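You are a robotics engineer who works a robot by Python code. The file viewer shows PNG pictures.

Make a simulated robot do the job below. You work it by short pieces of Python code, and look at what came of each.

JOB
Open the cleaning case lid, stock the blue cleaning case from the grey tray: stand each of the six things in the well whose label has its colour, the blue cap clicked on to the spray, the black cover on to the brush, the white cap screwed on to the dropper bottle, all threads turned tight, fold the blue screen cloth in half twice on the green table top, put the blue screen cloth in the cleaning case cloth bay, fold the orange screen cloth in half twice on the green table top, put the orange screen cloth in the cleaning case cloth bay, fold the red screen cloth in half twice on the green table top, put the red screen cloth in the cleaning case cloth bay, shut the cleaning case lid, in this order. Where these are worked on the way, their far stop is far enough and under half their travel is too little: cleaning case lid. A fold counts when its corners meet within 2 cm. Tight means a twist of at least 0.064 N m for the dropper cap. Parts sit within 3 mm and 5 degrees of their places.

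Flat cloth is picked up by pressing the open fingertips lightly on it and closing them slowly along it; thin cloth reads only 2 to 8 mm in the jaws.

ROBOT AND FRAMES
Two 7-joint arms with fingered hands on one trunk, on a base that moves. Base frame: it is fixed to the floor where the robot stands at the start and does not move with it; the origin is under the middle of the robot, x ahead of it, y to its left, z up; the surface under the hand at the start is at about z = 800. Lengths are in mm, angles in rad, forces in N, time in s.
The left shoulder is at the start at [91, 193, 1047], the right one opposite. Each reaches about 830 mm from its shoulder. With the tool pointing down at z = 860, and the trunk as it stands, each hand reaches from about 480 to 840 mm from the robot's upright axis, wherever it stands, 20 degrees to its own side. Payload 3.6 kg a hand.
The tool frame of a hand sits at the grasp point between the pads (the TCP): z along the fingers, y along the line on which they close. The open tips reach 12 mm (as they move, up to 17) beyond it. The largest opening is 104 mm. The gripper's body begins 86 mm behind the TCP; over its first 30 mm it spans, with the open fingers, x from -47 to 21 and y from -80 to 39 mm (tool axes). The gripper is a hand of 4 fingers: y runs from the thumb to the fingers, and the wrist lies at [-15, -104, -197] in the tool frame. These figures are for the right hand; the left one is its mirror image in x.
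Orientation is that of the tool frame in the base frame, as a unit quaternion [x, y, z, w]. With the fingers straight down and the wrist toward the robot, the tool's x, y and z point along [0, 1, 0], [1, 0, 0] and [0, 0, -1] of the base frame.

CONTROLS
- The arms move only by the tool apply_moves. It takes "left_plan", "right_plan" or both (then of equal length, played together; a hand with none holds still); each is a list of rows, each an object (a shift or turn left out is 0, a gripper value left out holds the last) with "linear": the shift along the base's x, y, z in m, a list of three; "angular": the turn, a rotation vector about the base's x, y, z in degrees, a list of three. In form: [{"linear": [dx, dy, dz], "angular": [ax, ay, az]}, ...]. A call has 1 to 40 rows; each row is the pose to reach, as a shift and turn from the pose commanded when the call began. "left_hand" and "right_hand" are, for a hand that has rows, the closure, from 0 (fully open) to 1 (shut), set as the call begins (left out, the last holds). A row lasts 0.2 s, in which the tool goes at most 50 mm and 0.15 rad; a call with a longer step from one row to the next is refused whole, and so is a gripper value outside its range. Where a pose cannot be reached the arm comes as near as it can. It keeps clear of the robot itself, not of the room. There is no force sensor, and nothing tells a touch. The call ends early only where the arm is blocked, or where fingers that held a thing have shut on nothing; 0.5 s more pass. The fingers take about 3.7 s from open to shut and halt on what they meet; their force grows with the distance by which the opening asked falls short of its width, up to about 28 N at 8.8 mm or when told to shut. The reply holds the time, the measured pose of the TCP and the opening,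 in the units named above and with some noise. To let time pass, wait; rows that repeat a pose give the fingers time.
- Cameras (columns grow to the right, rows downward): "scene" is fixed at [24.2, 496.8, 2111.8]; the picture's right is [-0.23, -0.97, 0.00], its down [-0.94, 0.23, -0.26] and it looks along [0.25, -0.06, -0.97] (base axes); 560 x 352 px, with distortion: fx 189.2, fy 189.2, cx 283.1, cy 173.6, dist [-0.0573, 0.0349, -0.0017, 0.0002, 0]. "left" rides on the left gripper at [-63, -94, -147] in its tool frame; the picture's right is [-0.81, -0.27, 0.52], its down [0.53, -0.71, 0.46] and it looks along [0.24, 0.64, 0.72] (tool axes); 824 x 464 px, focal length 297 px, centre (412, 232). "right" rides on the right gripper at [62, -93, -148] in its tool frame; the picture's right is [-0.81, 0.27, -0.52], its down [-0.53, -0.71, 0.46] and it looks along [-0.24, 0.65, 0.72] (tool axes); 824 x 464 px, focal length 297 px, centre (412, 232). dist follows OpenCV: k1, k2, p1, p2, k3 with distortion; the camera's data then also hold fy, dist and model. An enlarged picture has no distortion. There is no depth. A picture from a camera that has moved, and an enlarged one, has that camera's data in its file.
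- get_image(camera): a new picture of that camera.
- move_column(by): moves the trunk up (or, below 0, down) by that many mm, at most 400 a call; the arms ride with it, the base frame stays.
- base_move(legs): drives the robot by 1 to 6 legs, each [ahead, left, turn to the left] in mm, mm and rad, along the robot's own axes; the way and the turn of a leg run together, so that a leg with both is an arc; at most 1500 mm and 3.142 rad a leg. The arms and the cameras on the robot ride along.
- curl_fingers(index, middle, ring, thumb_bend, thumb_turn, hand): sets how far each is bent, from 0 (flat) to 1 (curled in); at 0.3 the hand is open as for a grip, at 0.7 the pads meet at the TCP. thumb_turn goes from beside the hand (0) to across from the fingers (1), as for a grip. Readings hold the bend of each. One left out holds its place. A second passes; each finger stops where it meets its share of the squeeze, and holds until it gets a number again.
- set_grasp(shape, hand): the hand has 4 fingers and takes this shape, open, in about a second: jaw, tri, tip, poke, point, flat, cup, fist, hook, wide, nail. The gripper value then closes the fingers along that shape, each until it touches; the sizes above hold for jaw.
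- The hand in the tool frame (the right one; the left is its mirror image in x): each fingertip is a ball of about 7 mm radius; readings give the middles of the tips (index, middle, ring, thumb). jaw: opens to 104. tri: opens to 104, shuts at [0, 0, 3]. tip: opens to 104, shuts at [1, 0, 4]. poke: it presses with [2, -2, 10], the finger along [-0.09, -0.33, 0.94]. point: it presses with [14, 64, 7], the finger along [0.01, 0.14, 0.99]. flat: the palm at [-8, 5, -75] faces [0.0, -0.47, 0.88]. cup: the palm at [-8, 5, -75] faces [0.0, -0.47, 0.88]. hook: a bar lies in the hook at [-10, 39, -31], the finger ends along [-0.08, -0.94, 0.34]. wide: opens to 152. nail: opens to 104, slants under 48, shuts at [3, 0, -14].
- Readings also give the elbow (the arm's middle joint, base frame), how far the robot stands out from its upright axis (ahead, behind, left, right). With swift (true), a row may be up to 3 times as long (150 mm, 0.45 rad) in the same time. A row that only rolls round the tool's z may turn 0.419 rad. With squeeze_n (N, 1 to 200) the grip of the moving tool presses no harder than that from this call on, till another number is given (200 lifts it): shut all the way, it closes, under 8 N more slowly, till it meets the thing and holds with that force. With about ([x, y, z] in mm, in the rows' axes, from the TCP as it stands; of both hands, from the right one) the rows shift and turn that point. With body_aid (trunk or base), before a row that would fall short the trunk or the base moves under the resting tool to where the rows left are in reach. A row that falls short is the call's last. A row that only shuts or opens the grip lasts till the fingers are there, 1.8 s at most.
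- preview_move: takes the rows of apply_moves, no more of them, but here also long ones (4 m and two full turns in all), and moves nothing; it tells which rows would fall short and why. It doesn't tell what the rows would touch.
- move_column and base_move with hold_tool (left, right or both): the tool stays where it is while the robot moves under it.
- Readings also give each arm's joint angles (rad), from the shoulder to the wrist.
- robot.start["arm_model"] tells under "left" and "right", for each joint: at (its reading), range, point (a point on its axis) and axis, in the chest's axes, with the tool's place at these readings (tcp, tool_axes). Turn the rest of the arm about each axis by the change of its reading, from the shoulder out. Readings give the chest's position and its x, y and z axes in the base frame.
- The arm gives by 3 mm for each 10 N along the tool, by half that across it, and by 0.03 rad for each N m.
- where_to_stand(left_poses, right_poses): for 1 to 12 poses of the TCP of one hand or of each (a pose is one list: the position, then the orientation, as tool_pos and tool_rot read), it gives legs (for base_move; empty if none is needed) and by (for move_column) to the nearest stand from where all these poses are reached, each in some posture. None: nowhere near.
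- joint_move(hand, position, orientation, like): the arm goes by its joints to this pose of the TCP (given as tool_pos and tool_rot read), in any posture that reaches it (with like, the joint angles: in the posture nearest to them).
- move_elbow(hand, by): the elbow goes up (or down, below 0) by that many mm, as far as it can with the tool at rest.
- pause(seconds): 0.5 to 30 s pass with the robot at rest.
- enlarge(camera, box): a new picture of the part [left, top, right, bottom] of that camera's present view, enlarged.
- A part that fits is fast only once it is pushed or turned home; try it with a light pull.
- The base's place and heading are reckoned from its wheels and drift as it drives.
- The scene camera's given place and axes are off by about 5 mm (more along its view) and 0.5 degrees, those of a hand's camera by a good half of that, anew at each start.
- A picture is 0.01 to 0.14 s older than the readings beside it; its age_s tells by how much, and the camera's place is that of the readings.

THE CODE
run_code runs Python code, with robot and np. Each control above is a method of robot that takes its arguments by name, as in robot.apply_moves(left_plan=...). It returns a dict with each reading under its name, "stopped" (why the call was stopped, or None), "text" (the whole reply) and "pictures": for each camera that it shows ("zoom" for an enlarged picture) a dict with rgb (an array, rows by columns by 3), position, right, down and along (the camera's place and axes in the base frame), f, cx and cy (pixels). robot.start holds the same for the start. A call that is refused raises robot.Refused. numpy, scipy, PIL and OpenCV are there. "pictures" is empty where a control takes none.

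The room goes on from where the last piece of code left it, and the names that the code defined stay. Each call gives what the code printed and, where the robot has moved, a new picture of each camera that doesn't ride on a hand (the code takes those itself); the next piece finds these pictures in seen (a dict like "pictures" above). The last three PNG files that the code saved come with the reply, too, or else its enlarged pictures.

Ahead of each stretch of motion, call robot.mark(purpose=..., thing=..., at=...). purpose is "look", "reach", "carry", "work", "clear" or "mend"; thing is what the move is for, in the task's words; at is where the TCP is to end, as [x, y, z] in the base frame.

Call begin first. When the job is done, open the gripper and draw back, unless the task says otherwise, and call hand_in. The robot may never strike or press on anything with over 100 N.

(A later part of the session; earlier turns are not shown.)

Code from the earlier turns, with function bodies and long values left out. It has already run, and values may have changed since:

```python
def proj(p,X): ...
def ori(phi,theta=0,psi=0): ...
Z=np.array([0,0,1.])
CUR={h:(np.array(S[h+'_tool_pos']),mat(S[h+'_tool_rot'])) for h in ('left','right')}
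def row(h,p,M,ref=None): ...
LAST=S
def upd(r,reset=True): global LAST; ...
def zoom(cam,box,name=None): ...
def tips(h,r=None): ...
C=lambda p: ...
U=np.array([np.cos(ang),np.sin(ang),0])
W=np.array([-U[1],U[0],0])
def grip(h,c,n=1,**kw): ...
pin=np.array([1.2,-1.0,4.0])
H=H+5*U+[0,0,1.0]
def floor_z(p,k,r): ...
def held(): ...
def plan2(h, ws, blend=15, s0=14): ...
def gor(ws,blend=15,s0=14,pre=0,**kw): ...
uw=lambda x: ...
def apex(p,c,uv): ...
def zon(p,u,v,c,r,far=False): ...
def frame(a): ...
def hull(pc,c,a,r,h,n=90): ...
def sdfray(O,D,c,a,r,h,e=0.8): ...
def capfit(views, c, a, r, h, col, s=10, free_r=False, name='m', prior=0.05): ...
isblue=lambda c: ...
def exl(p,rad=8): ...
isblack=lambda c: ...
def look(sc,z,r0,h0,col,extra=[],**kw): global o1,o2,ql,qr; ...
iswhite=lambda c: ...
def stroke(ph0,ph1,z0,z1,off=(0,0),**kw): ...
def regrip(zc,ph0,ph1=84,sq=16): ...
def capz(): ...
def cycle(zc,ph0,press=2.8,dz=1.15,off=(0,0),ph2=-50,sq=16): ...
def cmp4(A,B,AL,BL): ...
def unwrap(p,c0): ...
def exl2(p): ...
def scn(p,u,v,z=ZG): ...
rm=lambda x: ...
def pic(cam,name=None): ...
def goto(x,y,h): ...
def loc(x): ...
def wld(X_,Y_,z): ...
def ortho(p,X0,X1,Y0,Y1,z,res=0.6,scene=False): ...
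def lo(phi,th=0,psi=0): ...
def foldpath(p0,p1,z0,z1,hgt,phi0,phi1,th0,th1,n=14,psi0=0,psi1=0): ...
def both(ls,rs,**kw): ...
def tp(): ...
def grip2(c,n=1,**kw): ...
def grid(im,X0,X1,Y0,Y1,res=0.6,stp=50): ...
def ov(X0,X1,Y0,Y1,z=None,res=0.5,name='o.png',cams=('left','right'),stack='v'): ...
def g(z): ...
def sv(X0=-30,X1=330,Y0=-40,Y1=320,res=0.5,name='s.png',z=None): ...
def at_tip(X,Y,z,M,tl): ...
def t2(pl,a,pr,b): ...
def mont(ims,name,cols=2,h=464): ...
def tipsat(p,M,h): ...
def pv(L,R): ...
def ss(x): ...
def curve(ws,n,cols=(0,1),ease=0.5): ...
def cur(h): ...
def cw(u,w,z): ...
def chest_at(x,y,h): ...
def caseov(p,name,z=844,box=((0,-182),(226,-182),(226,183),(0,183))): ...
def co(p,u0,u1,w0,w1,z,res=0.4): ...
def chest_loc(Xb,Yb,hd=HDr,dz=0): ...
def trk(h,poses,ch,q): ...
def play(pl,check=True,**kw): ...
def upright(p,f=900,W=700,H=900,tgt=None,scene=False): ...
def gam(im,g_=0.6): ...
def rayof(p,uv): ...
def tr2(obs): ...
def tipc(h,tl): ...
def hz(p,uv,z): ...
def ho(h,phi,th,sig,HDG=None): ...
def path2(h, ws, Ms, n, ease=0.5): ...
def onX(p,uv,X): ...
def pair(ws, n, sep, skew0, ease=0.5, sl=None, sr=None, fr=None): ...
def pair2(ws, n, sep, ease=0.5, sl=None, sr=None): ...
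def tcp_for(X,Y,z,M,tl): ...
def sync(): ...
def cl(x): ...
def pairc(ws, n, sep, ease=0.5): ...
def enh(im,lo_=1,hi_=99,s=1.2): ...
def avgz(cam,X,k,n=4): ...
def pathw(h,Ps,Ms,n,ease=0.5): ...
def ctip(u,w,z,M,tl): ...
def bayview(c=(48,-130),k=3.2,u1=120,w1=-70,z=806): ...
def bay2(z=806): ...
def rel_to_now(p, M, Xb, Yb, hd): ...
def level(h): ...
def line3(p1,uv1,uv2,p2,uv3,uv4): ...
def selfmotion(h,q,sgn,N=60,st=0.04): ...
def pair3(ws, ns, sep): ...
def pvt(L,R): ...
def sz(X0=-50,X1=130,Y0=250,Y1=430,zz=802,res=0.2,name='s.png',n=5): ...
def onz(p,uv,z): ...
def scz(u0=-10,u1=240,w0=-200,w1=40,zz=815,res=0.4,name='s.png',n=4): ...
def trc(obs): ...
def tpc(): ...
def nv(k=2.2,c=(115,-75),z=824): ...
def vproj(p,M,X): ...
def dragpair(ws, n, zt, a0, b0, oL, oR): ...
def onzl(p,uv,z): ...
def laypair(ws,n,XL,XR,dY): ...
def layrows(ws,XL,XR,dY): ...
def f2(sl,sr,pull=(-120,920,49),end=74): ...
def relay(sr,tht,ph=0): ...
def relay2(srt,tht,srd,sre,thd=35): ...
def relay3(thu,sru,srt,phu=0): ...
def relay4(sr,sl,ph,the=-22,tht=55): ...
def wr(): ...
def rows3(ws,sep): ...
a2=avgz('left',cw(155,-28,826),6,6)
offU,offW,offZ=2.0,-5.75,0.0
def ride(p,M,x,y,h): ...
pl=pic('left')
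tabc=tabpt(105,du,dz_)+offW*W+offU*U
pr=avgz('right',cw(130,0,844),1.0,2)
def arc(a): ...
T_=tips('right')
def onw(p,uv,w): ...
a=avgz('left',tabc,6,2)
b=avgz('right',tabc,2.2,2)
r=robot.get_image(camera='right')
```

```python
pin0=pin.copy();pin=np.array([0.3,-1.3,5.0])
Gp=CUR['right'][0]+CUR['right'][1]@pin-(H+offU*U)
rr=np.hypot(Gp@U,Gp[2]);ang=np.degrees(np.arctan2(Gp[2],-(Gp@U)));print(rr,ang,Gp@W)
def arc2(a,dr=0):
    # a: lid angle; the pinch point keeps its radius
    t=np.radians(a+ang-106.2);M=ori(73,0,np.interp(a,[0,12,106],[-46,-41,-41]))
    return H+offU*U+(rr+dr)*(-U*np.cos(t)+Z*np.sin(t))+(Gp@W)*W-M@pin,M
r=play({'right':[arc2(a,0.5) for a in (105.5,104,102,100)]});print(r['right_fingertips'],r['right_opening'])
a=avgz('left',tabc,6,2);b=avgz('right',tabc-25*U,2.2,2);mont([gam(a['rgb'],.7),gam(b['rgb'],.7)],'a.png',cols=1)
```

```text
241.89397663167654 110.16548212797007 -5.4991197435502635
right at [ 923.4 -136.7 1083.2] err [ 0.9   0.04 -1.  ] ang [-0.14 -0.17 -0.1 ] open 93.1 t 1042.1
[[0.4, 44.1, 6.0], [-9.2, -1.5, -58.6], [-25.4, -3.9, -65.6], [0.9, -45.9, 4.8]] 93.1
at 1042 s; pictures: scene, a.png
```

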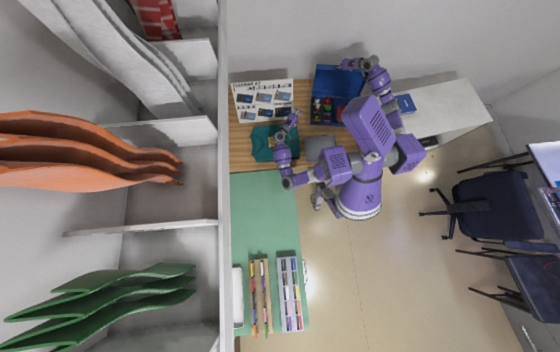

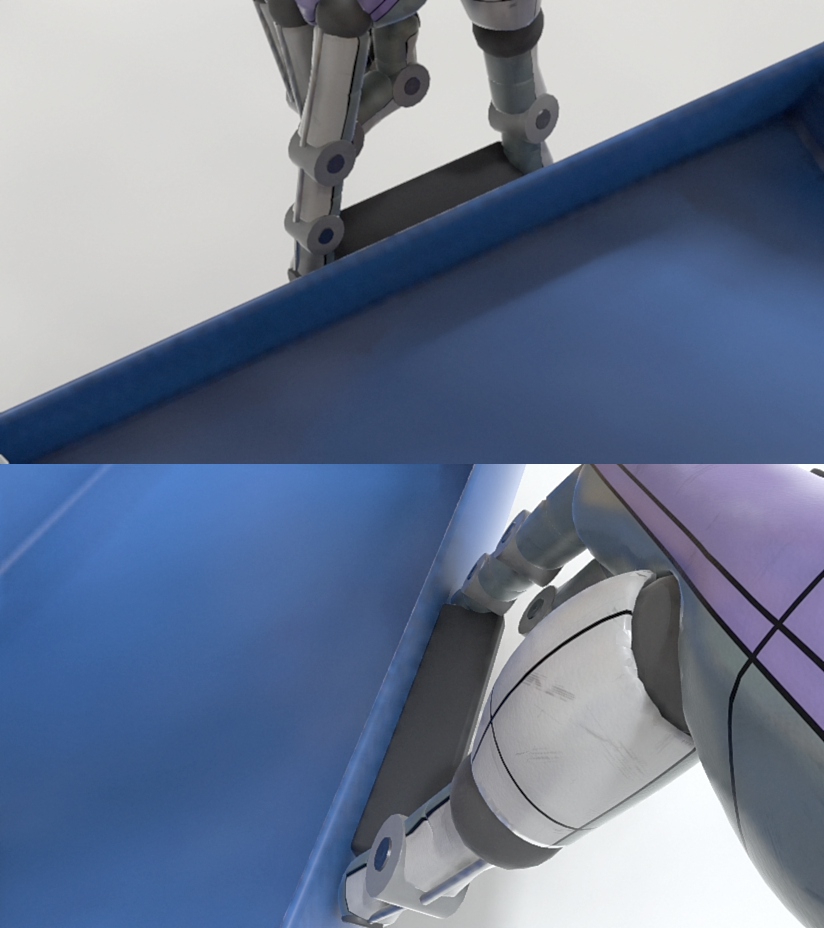

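```python
n=12;s=np.linspace(0,1,n+1)[1:];s=0.6*s+0.4*ss(s)
r=play({'right':[arc2(100-(100-45)*k,0.5) for k in s]});print(r['right_fingertips'],r['right_opening'])
a=avgz('left',CUR['right'][0],3,2);b=avgz('right',CUR['right'][0],2.2,2);mont([gam(a['rgb'],.7),gam(b['rgb'],.7)],'a.png',cols=1)
```

```text
right at [ 714.7  -72.6 1031.8] err [ 0.28  0.37 -0.01] ang [0.09 0.16 0.08] open 32.8 t 1045.0
STOPPED stopped in row 12 (right hand): the held thing left the tool; the commanded pose is now the measured one time_s: 1045.0
left_tool_pos: [682.6, 227.4, 975.1]
left_tool_rot: [0.827, 0.346, 0.116, 0.428]
left_opening: 50.7
left_shape: jaw
left_bend: [0.5, 0.5, 0.5, 0.5, 1.0]
left_fingertips: [[-5.6, 33.2, 4.4], [11.0, 32.9, 4.4], [28.4, 32.6, 1.1], [-0.3, -34.0, 3.5]]
left_joint angles: [0.435, 0.672, 0.185, 1.81, 1.997, -0.855, -1.079]
left_elbow: [265.0, 388.0, 952.0]
right_tool_pos: [714.7, -72.6, 10
[[0.5, 11.4, 3.8], [-8.9, -3.3, -48.2], [-24.8, -7.9, -56.8], [0.2, -40.8, 2.8]] 32.8
at 1046 s; pictures: scene, a.png
```

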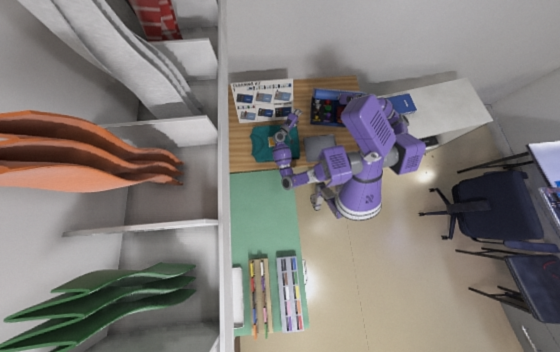

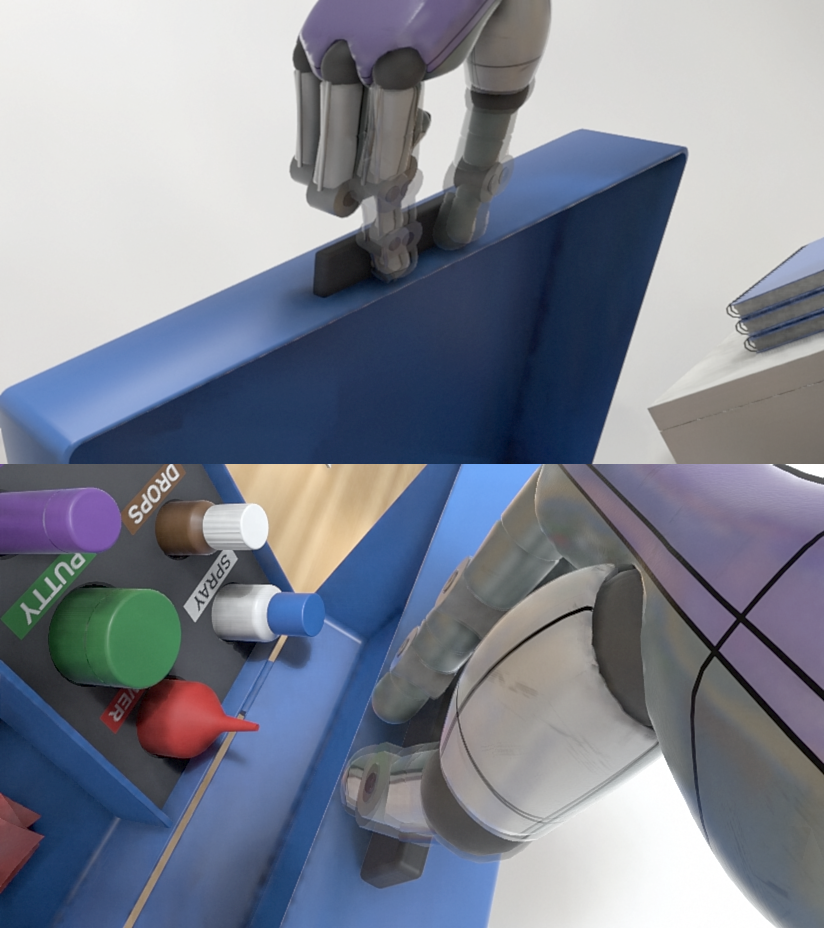

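```python
r=upd(robot.pause(seconds=0.5),False);print(r['right_fingertips'],r['right_opening'],np.array(r['right_tool_pos'])-CUR['right'][0])
a=avgz('left',CUR['right'][0],5,3);b=avgz('right',CUR['right'][0],2.6,3);mont([gam(a['rgb'],.7),gam(b['rgb'],.7)],'a.png',cols=1)
print([cl(t).round(1) for t in tips('right')[[0,3]]])
```

```text
[[2.7, 3.8, 3.2], [-8.9, -4.4, -47.0], [-25.1, -7.3, -55.0], [1.2, -10.3, 3.9]] 0.0 [-0.3 -0.1  0. ]
[array([  69.8,   -0.1, 1027.6]), array([  71.4,  -14.2, 1028.1])]
at 1047 s; pictures: scene, a.png
```

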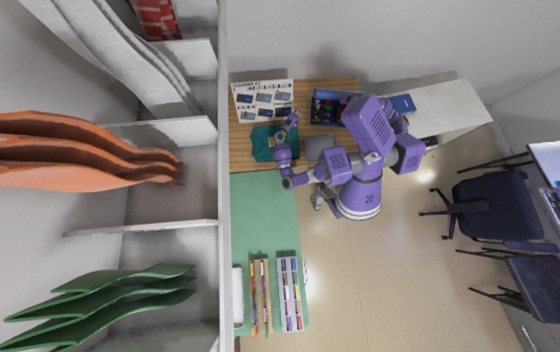

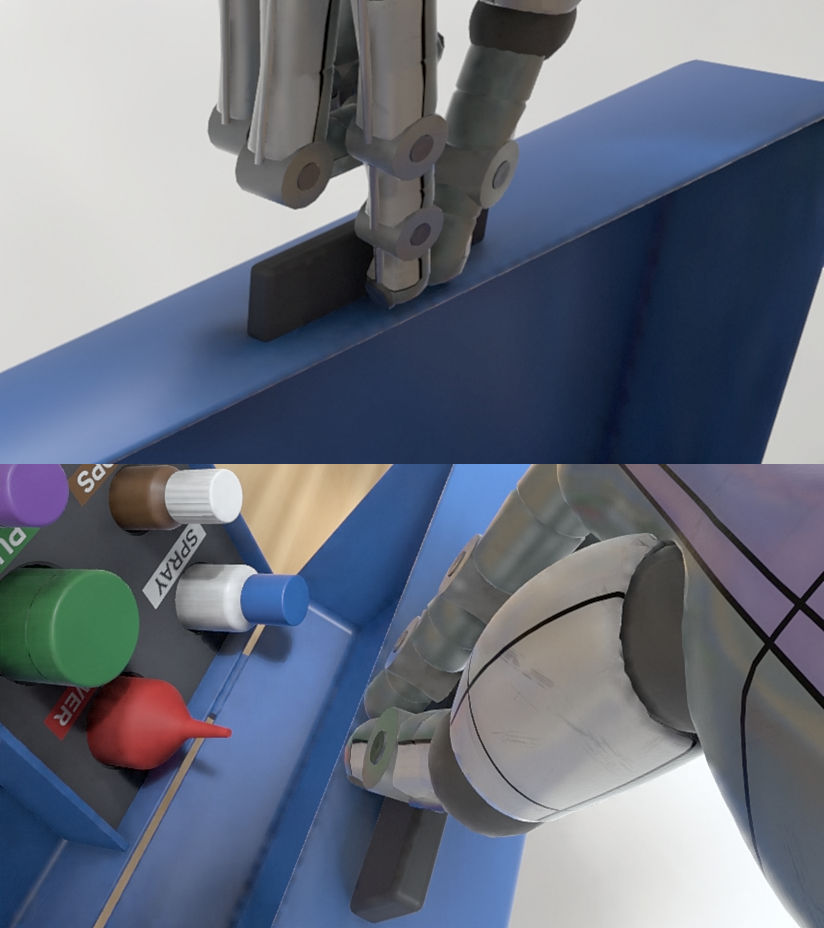

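```python
Hc=H+offU*U
p,M=CUR['right'];tipm=np.array([2,-3.2,3.5])
G0=p+M@tipm-Hc;r0=np.hypot(G0@U,G0[2]);a0_=np.degrees(np.arctan2(G0[2],-(G0@U)));w0_=G0@W;print(r0,a0_,w0_)
def arc3(t,psi,dr=0):
    t=np.radians(t);M=ori(73,0,psi)
    return Hc+(r0+dr)*(-U*np.cos(t)+Z*np.sin(t))+w0_*W-M@tipm,M
for pe in (-55,-60,-66):
    pth=[arc3(t,np.interp(t,[0,20,a0_],[pe,pe,-41]),np.interp(t,[0,15,a0_],[2,1,0])) for t in np.linspace(a0_-3,0,12)]
    print(pe,robot.preview_move(right_plan=[row('right',*x) for x in pth])['text'].split('\n')[0][:170])
ref=avgz('left',CUR['right'][0],3,2)
robot.mark(purpose='work',thing='shut the cleaning case lid',at=[float(v) for v in arc3(0,-58)[0]])
r=play({'right':[arc3(a0_-d,-41-d*0.7) for d in (0.8,2.2,3.4,4)]})
a=zoom('left',[0,0,824,464]);a=avgz('left',p,3,2)
mont([gam(ref['rgb'],.7),gam(a['rgb'],.7)],'a.png',cols=1)
```

```text
243.7852294667394 48.59141411603989 -6.958533646058384
-55 every row is in reach
-60 every row is in reach
-66 every row is in reach
right at [ 702.3  -68.8 1020.2] err [-0.39  0.12  0.14] ang [ 0.18 -0.02  0.22] open 0.0 t 1048.0
at 1049 s; pictures: scene, a.png
```

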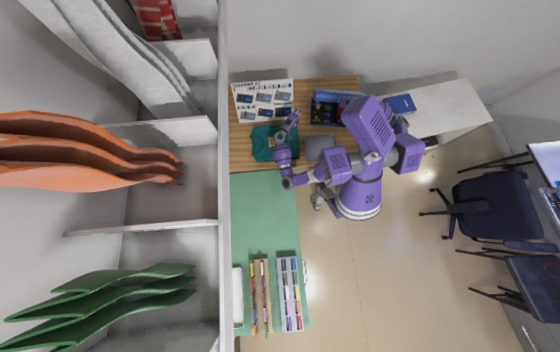

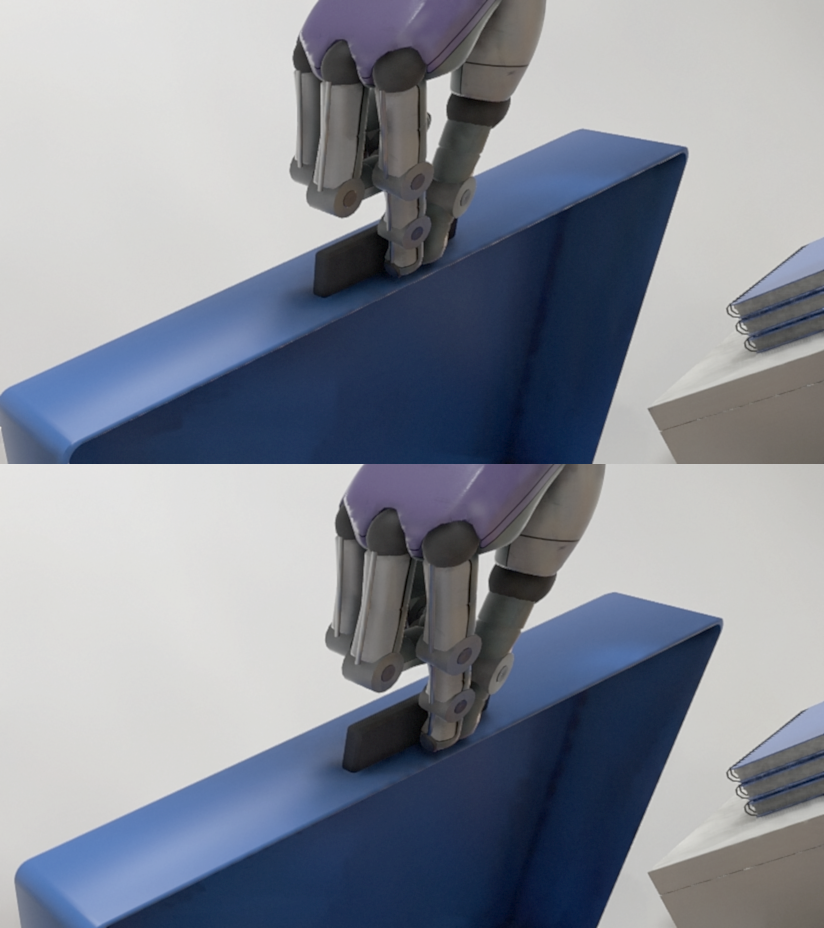

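```python
def a3(t): return arc3(t,np.interp(t,[0,18,a0_-4],[-64,-64,-43.8]),np.interp(t,[0,15,a0_],[1.5,0.5,0]))
n=14;s=np.linspace(0,1,n+1)[1:];s=0.5*s+0.5*ss(s)
r=play({'right':[a3(a0_-4-(a0_-4-13)*k) for k in s]});print(r['right_fingertips']);wr()
a=avgz('left',cw(40,0,880),2.0,2);b=avgz('right',CUR['right'][0],1.6,2);mont([gam(a['rgb'],.7),gam(b['rgb'],.7)],'a.png',cols=1)
```

```text
right at [639.9 -49.6 904.3] err [0.16 0.03 0.99] ang [0.17 0.   0.02] open 0.0 t 1054.8
[[3.2, 1.9, 4.2], [-9.6, -4.5, -49.0], [-25.9, -7.4, -57.0], [0.1, -8.9, 2.4]]
left el [ 20. 133.] 952.0 [0.435, 0.674, 0.185, 1.812, 1.997, -0.855, -1.079] lat -0.78 vert 0.35
right el [-713.  -65.] 955.0 [0.836, 0.66, -1.082, 2.304, -0.311, -1.049, -0.257] lat 0.32 vert -1.00
at 1055 s; pictures: scene, a.png
```

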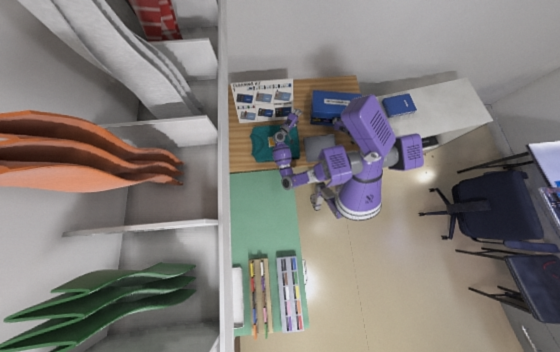

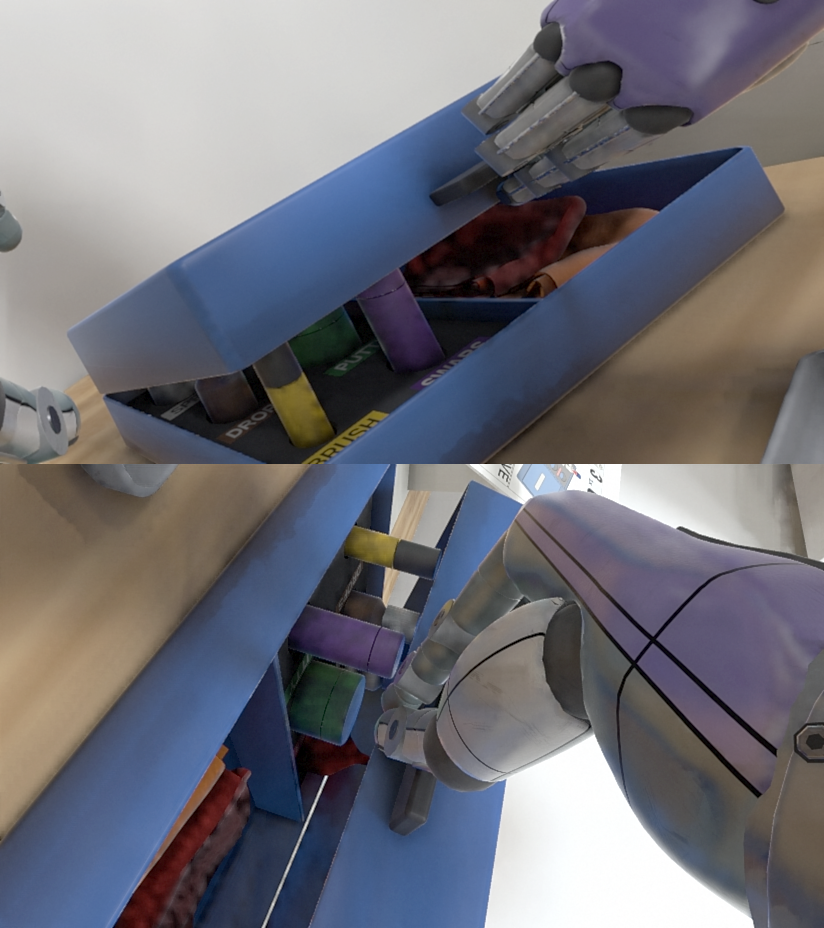

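```python
ts=[12,10.3,8.3,6.3,4.5,3,1.8,0.8,0,-0.8,-1.4]
pth=[arc3(t,-64,np.interp(t,[0,5,13],[3,2,0.7])) for t in ts]
r=play({'right':pth})
a=avgz('left',cw(20,20,850),2.0,2);b=avgz('right',CUR['right'][0],1.6,2);mont([gam(a['rgb'],.7),gam(b['rgb'],.7)],'a.png',cols=1)
print([cl(t).round(1) for t in tips('right')[[0,3]]])
```

```text
right at [631.8 -46.8 843.4] err [0.24 0.32 1.1 ] ang [0.17 0.   0.02] open 0.0 t 1057.5
[array([-15.4,  -2.7, 838.8]), array([-15.2, -13.7, 843.3])]
at 1057 s; pictures: scene, a.png
```

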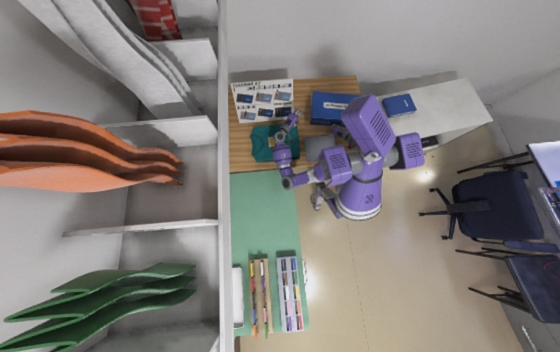

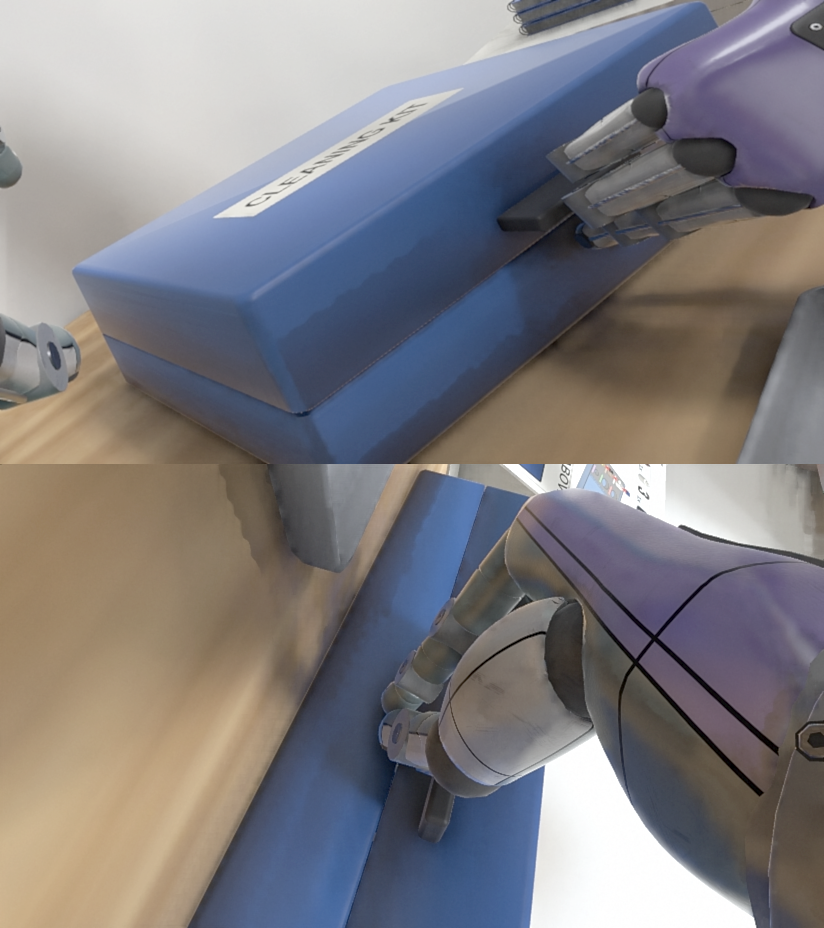

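```python
p,M=CUR['right']
Rp=pathw('right',[p-22*U,p-42*U-25*W+[0,0,35],cw(-45,-120,960)],[M,ori(66,0,-56),ori(40,10,-35)],11)
Lp=[CUR['left']]*len(Rp)
print(pvt(Lp,Rp))
robot.mark(purpose='clear',thing='cleaning case lid',at=[float(v) for v in Rp[-1][0]])
r=both(Lp,Rp,left_hand=0.0,right_hand=0.0)
a=avgz('left',cw(10,170,845),6,4);a2=avgz('left',cw(200,178,845),6,4);b=avgz('right',cw(0,-5,845),3,3)
mont([gam(a['rgb'],.7),gam(a2['rgb'],.7)],'a.png',cols=1)
pl=pic('left');pr=pic('right');mont([gam(pl['rgb'],.8),gam(pr['rgb'],.8)],'b.png',cols=1)
print(LAST['left_opening'],LAST['right_opening'])
```

```text
right hand would fall short: row 7, 8, 9, 10, 11 (row 7: joint 4 at its end (1 is at the shoulder); short by 20.0 mm and 0.087 rad; the last pose is in reach with the tru
NOT RUN: right hand would fall short: row 7, 8, 9, 10, 11 (row 7: joint 4 at its end (1 is at the shoulder); short by 20.0 mm and 0.087 rad; the last pose is in reach with the trunk moved by 100.0 mm; with body_aid the robot looks for a place from which the rows are in reach)
left fingertips at the last pose, as now bent (base frame): [[695.0, 208.0, 999.0], [708.0, 219.0, 998.0], [719.0, 233.0, 998.0], [668.0, 239.0, 946.0]]
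right fingertips at the last pose, as now bent (base frame): [[571.0, -149.0, 956.0], [546.0, -141.0, 1008.0], [548.0, -150.0, 1023.0], [565.0, -158.0, 958.0]]
Traceback (most recent call last):
  File "code426", line 6, in <module>
    r=both(Lp,Rp,left_hand=0.0,right_hand=0.0)
  File "code122", line 4, in both
    def both(ls,rs,**kw): return play({'left':ls,'right':rs},**kw)
                                 ~~~~^^^^^^^^^^^^^^^^^^^^^^^^^^^^^
  File "code211", line 12, in play
    return _play0(out,check,**kw)
  File "code22", line 36, in play
    if 'fall short' in t: print('NOT RUN:',t[:700]);raise RuntimeError('preview')
                                                    ^^^^^^^^^^^^^^^^^^^^^^^^^^^^^
RuntimeError: preview
at 1057 s; pictures: scene
```

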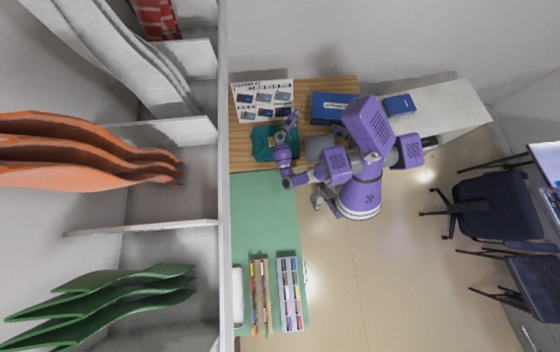

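```python
p,M=CUR['right']
for nm,Ps,Ms in [('a',[p-22*U,p-34*U+[0,0,35],cw(-35,-10,965)],[M,ori(73,0,-42),ori(66,0,-18)]),
                 ('b',[p-22*U,p-34*U+[0,0,35],cw(-35,-60,965)],[M,ori(73,0,-42),ori(66,0,-15)]),
                 ('c',[p-22*U,p-34*U+[0,0,35],cw(-25,-20,985)],[M,ori(76,0,-40),ori(76,0,-10)])]:
    Rp=pathw('right',Ps,Ms,11);print(nm,robot.preview_move(right_plan=[row('right',*x) for x in Rp])['text'].split('\n')[0][:150],[cl(q).round().tolist() for q,_ in Rp[:6]])
```

```text
a every row is in reach [[-31.0, -4.0, 842.0], [-41.0, -4.0, 843.0], [-46.0, -4.0, 850.0], [-50.0, -4.0, 865.0], [-51.0, -4.0, 881.0], [-50.0, -4.0, 896.0]]
b every row is in reach [[-32.0, -4.0, 842.0], [-42.0, -4.0, 843.0], [-47.0, -4.0, 853.0], [-51.0, -4.0, 870.0], [-51.0, -5.0, 886.0], [-50.0, -9.0, 901.0]]
c every row is in reach [[-32.0, -4.0, 842.0], [-42.0, -4.0, 843.0], [-48.0, -4.0, 854.0], [-51.0, -4.0, 871.0], [-51.0, -4.0, 888.0], [-49.0, -5.0, 905.0]]
at 1057 s; pictures: scene
```

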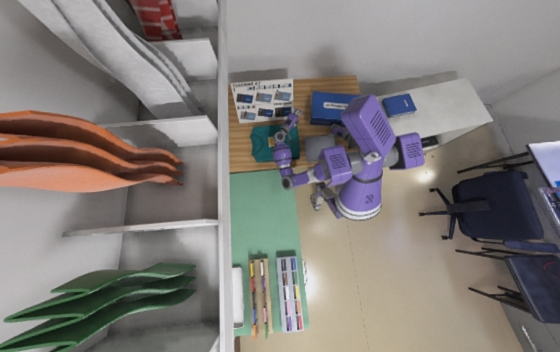

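```python
Rp=pathw('right',[p-22*U,p-34*U+[0,0,35],cw(-35,-20,985)],[M,ori(75,0,-42),ori(73,0,-14)],11)
Lp=[CUR['left']]*len(Rp)
robot.mark(purpose='clear',thing='cleaning case lid',at=[float(v) for v in Rp[-1][0]])
r=both(Lp,Rp,left_hand=0.0,right_hand=0.0)
a=avgz('left',cw(10,170,845),6,4);a2=avgz('left',cw(200,178,845),6,4)
mont([gam(a['rgb'],.7),gam(a2['rgb'],.7)],'a.png',cols=1)
pl=pic('left');pr=pic('right');mont([gam(pl['rgb'],.8),gam(pr['rgb'],.8)],'b.png',cols=1)
print(LAST['left_opening'],LAST['right_opening'])
for h in ('left','right'): print(h,[cl(t).round() for t in tips(h)])
```

```text
left at [682.7 227.4 975.2] err [0.01 0.34 0.26] ang [ 0.02 -0.    0.11] open 98.0 t 1061.0
right at [609.5 -57.6 985. ] err [-0.08 -0.23  0.  ] ang [-0.07  0.19 -0.16] open 97.0 t 1061.0
98.0 97.0
left [array([ -18.,  254., 1016.]), array([  -6.,  267., 1018.]), array([  -1.,  284., 1019.]), array([-82., 288., 927.])]
right [array([-35.,  37., 982.]), array([ -38.,  -24., 1032.]), array([ -25.,  -27., 1045.]), array([-35., -81., 984.])]
at 1064 s; pictures: scene, a.png, b.png
```

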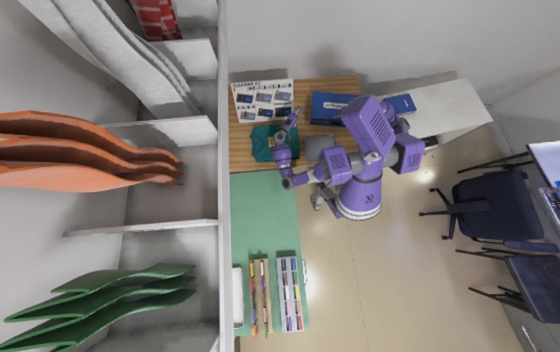

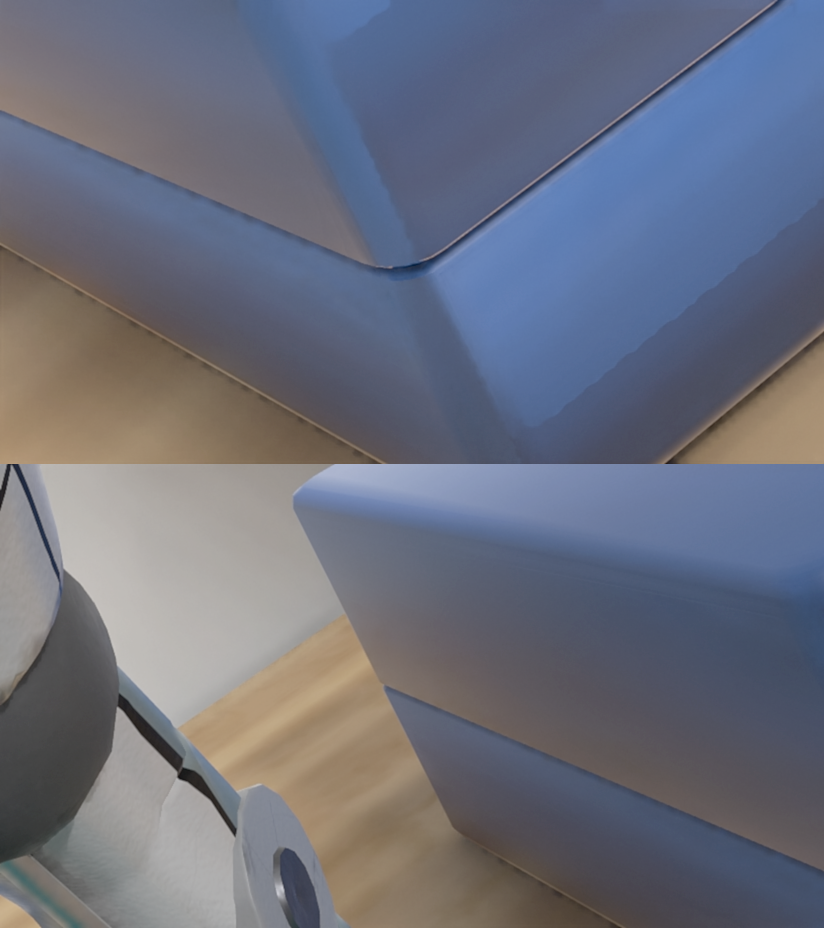

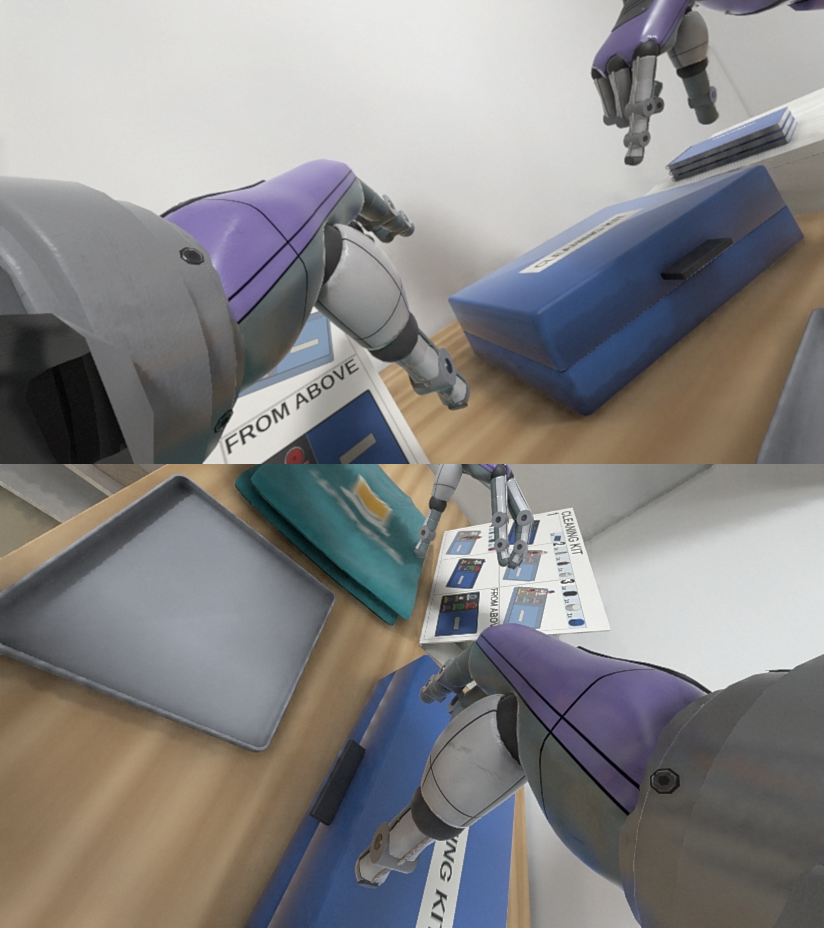

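Request:
hand_in()

```text
Handed in.
```

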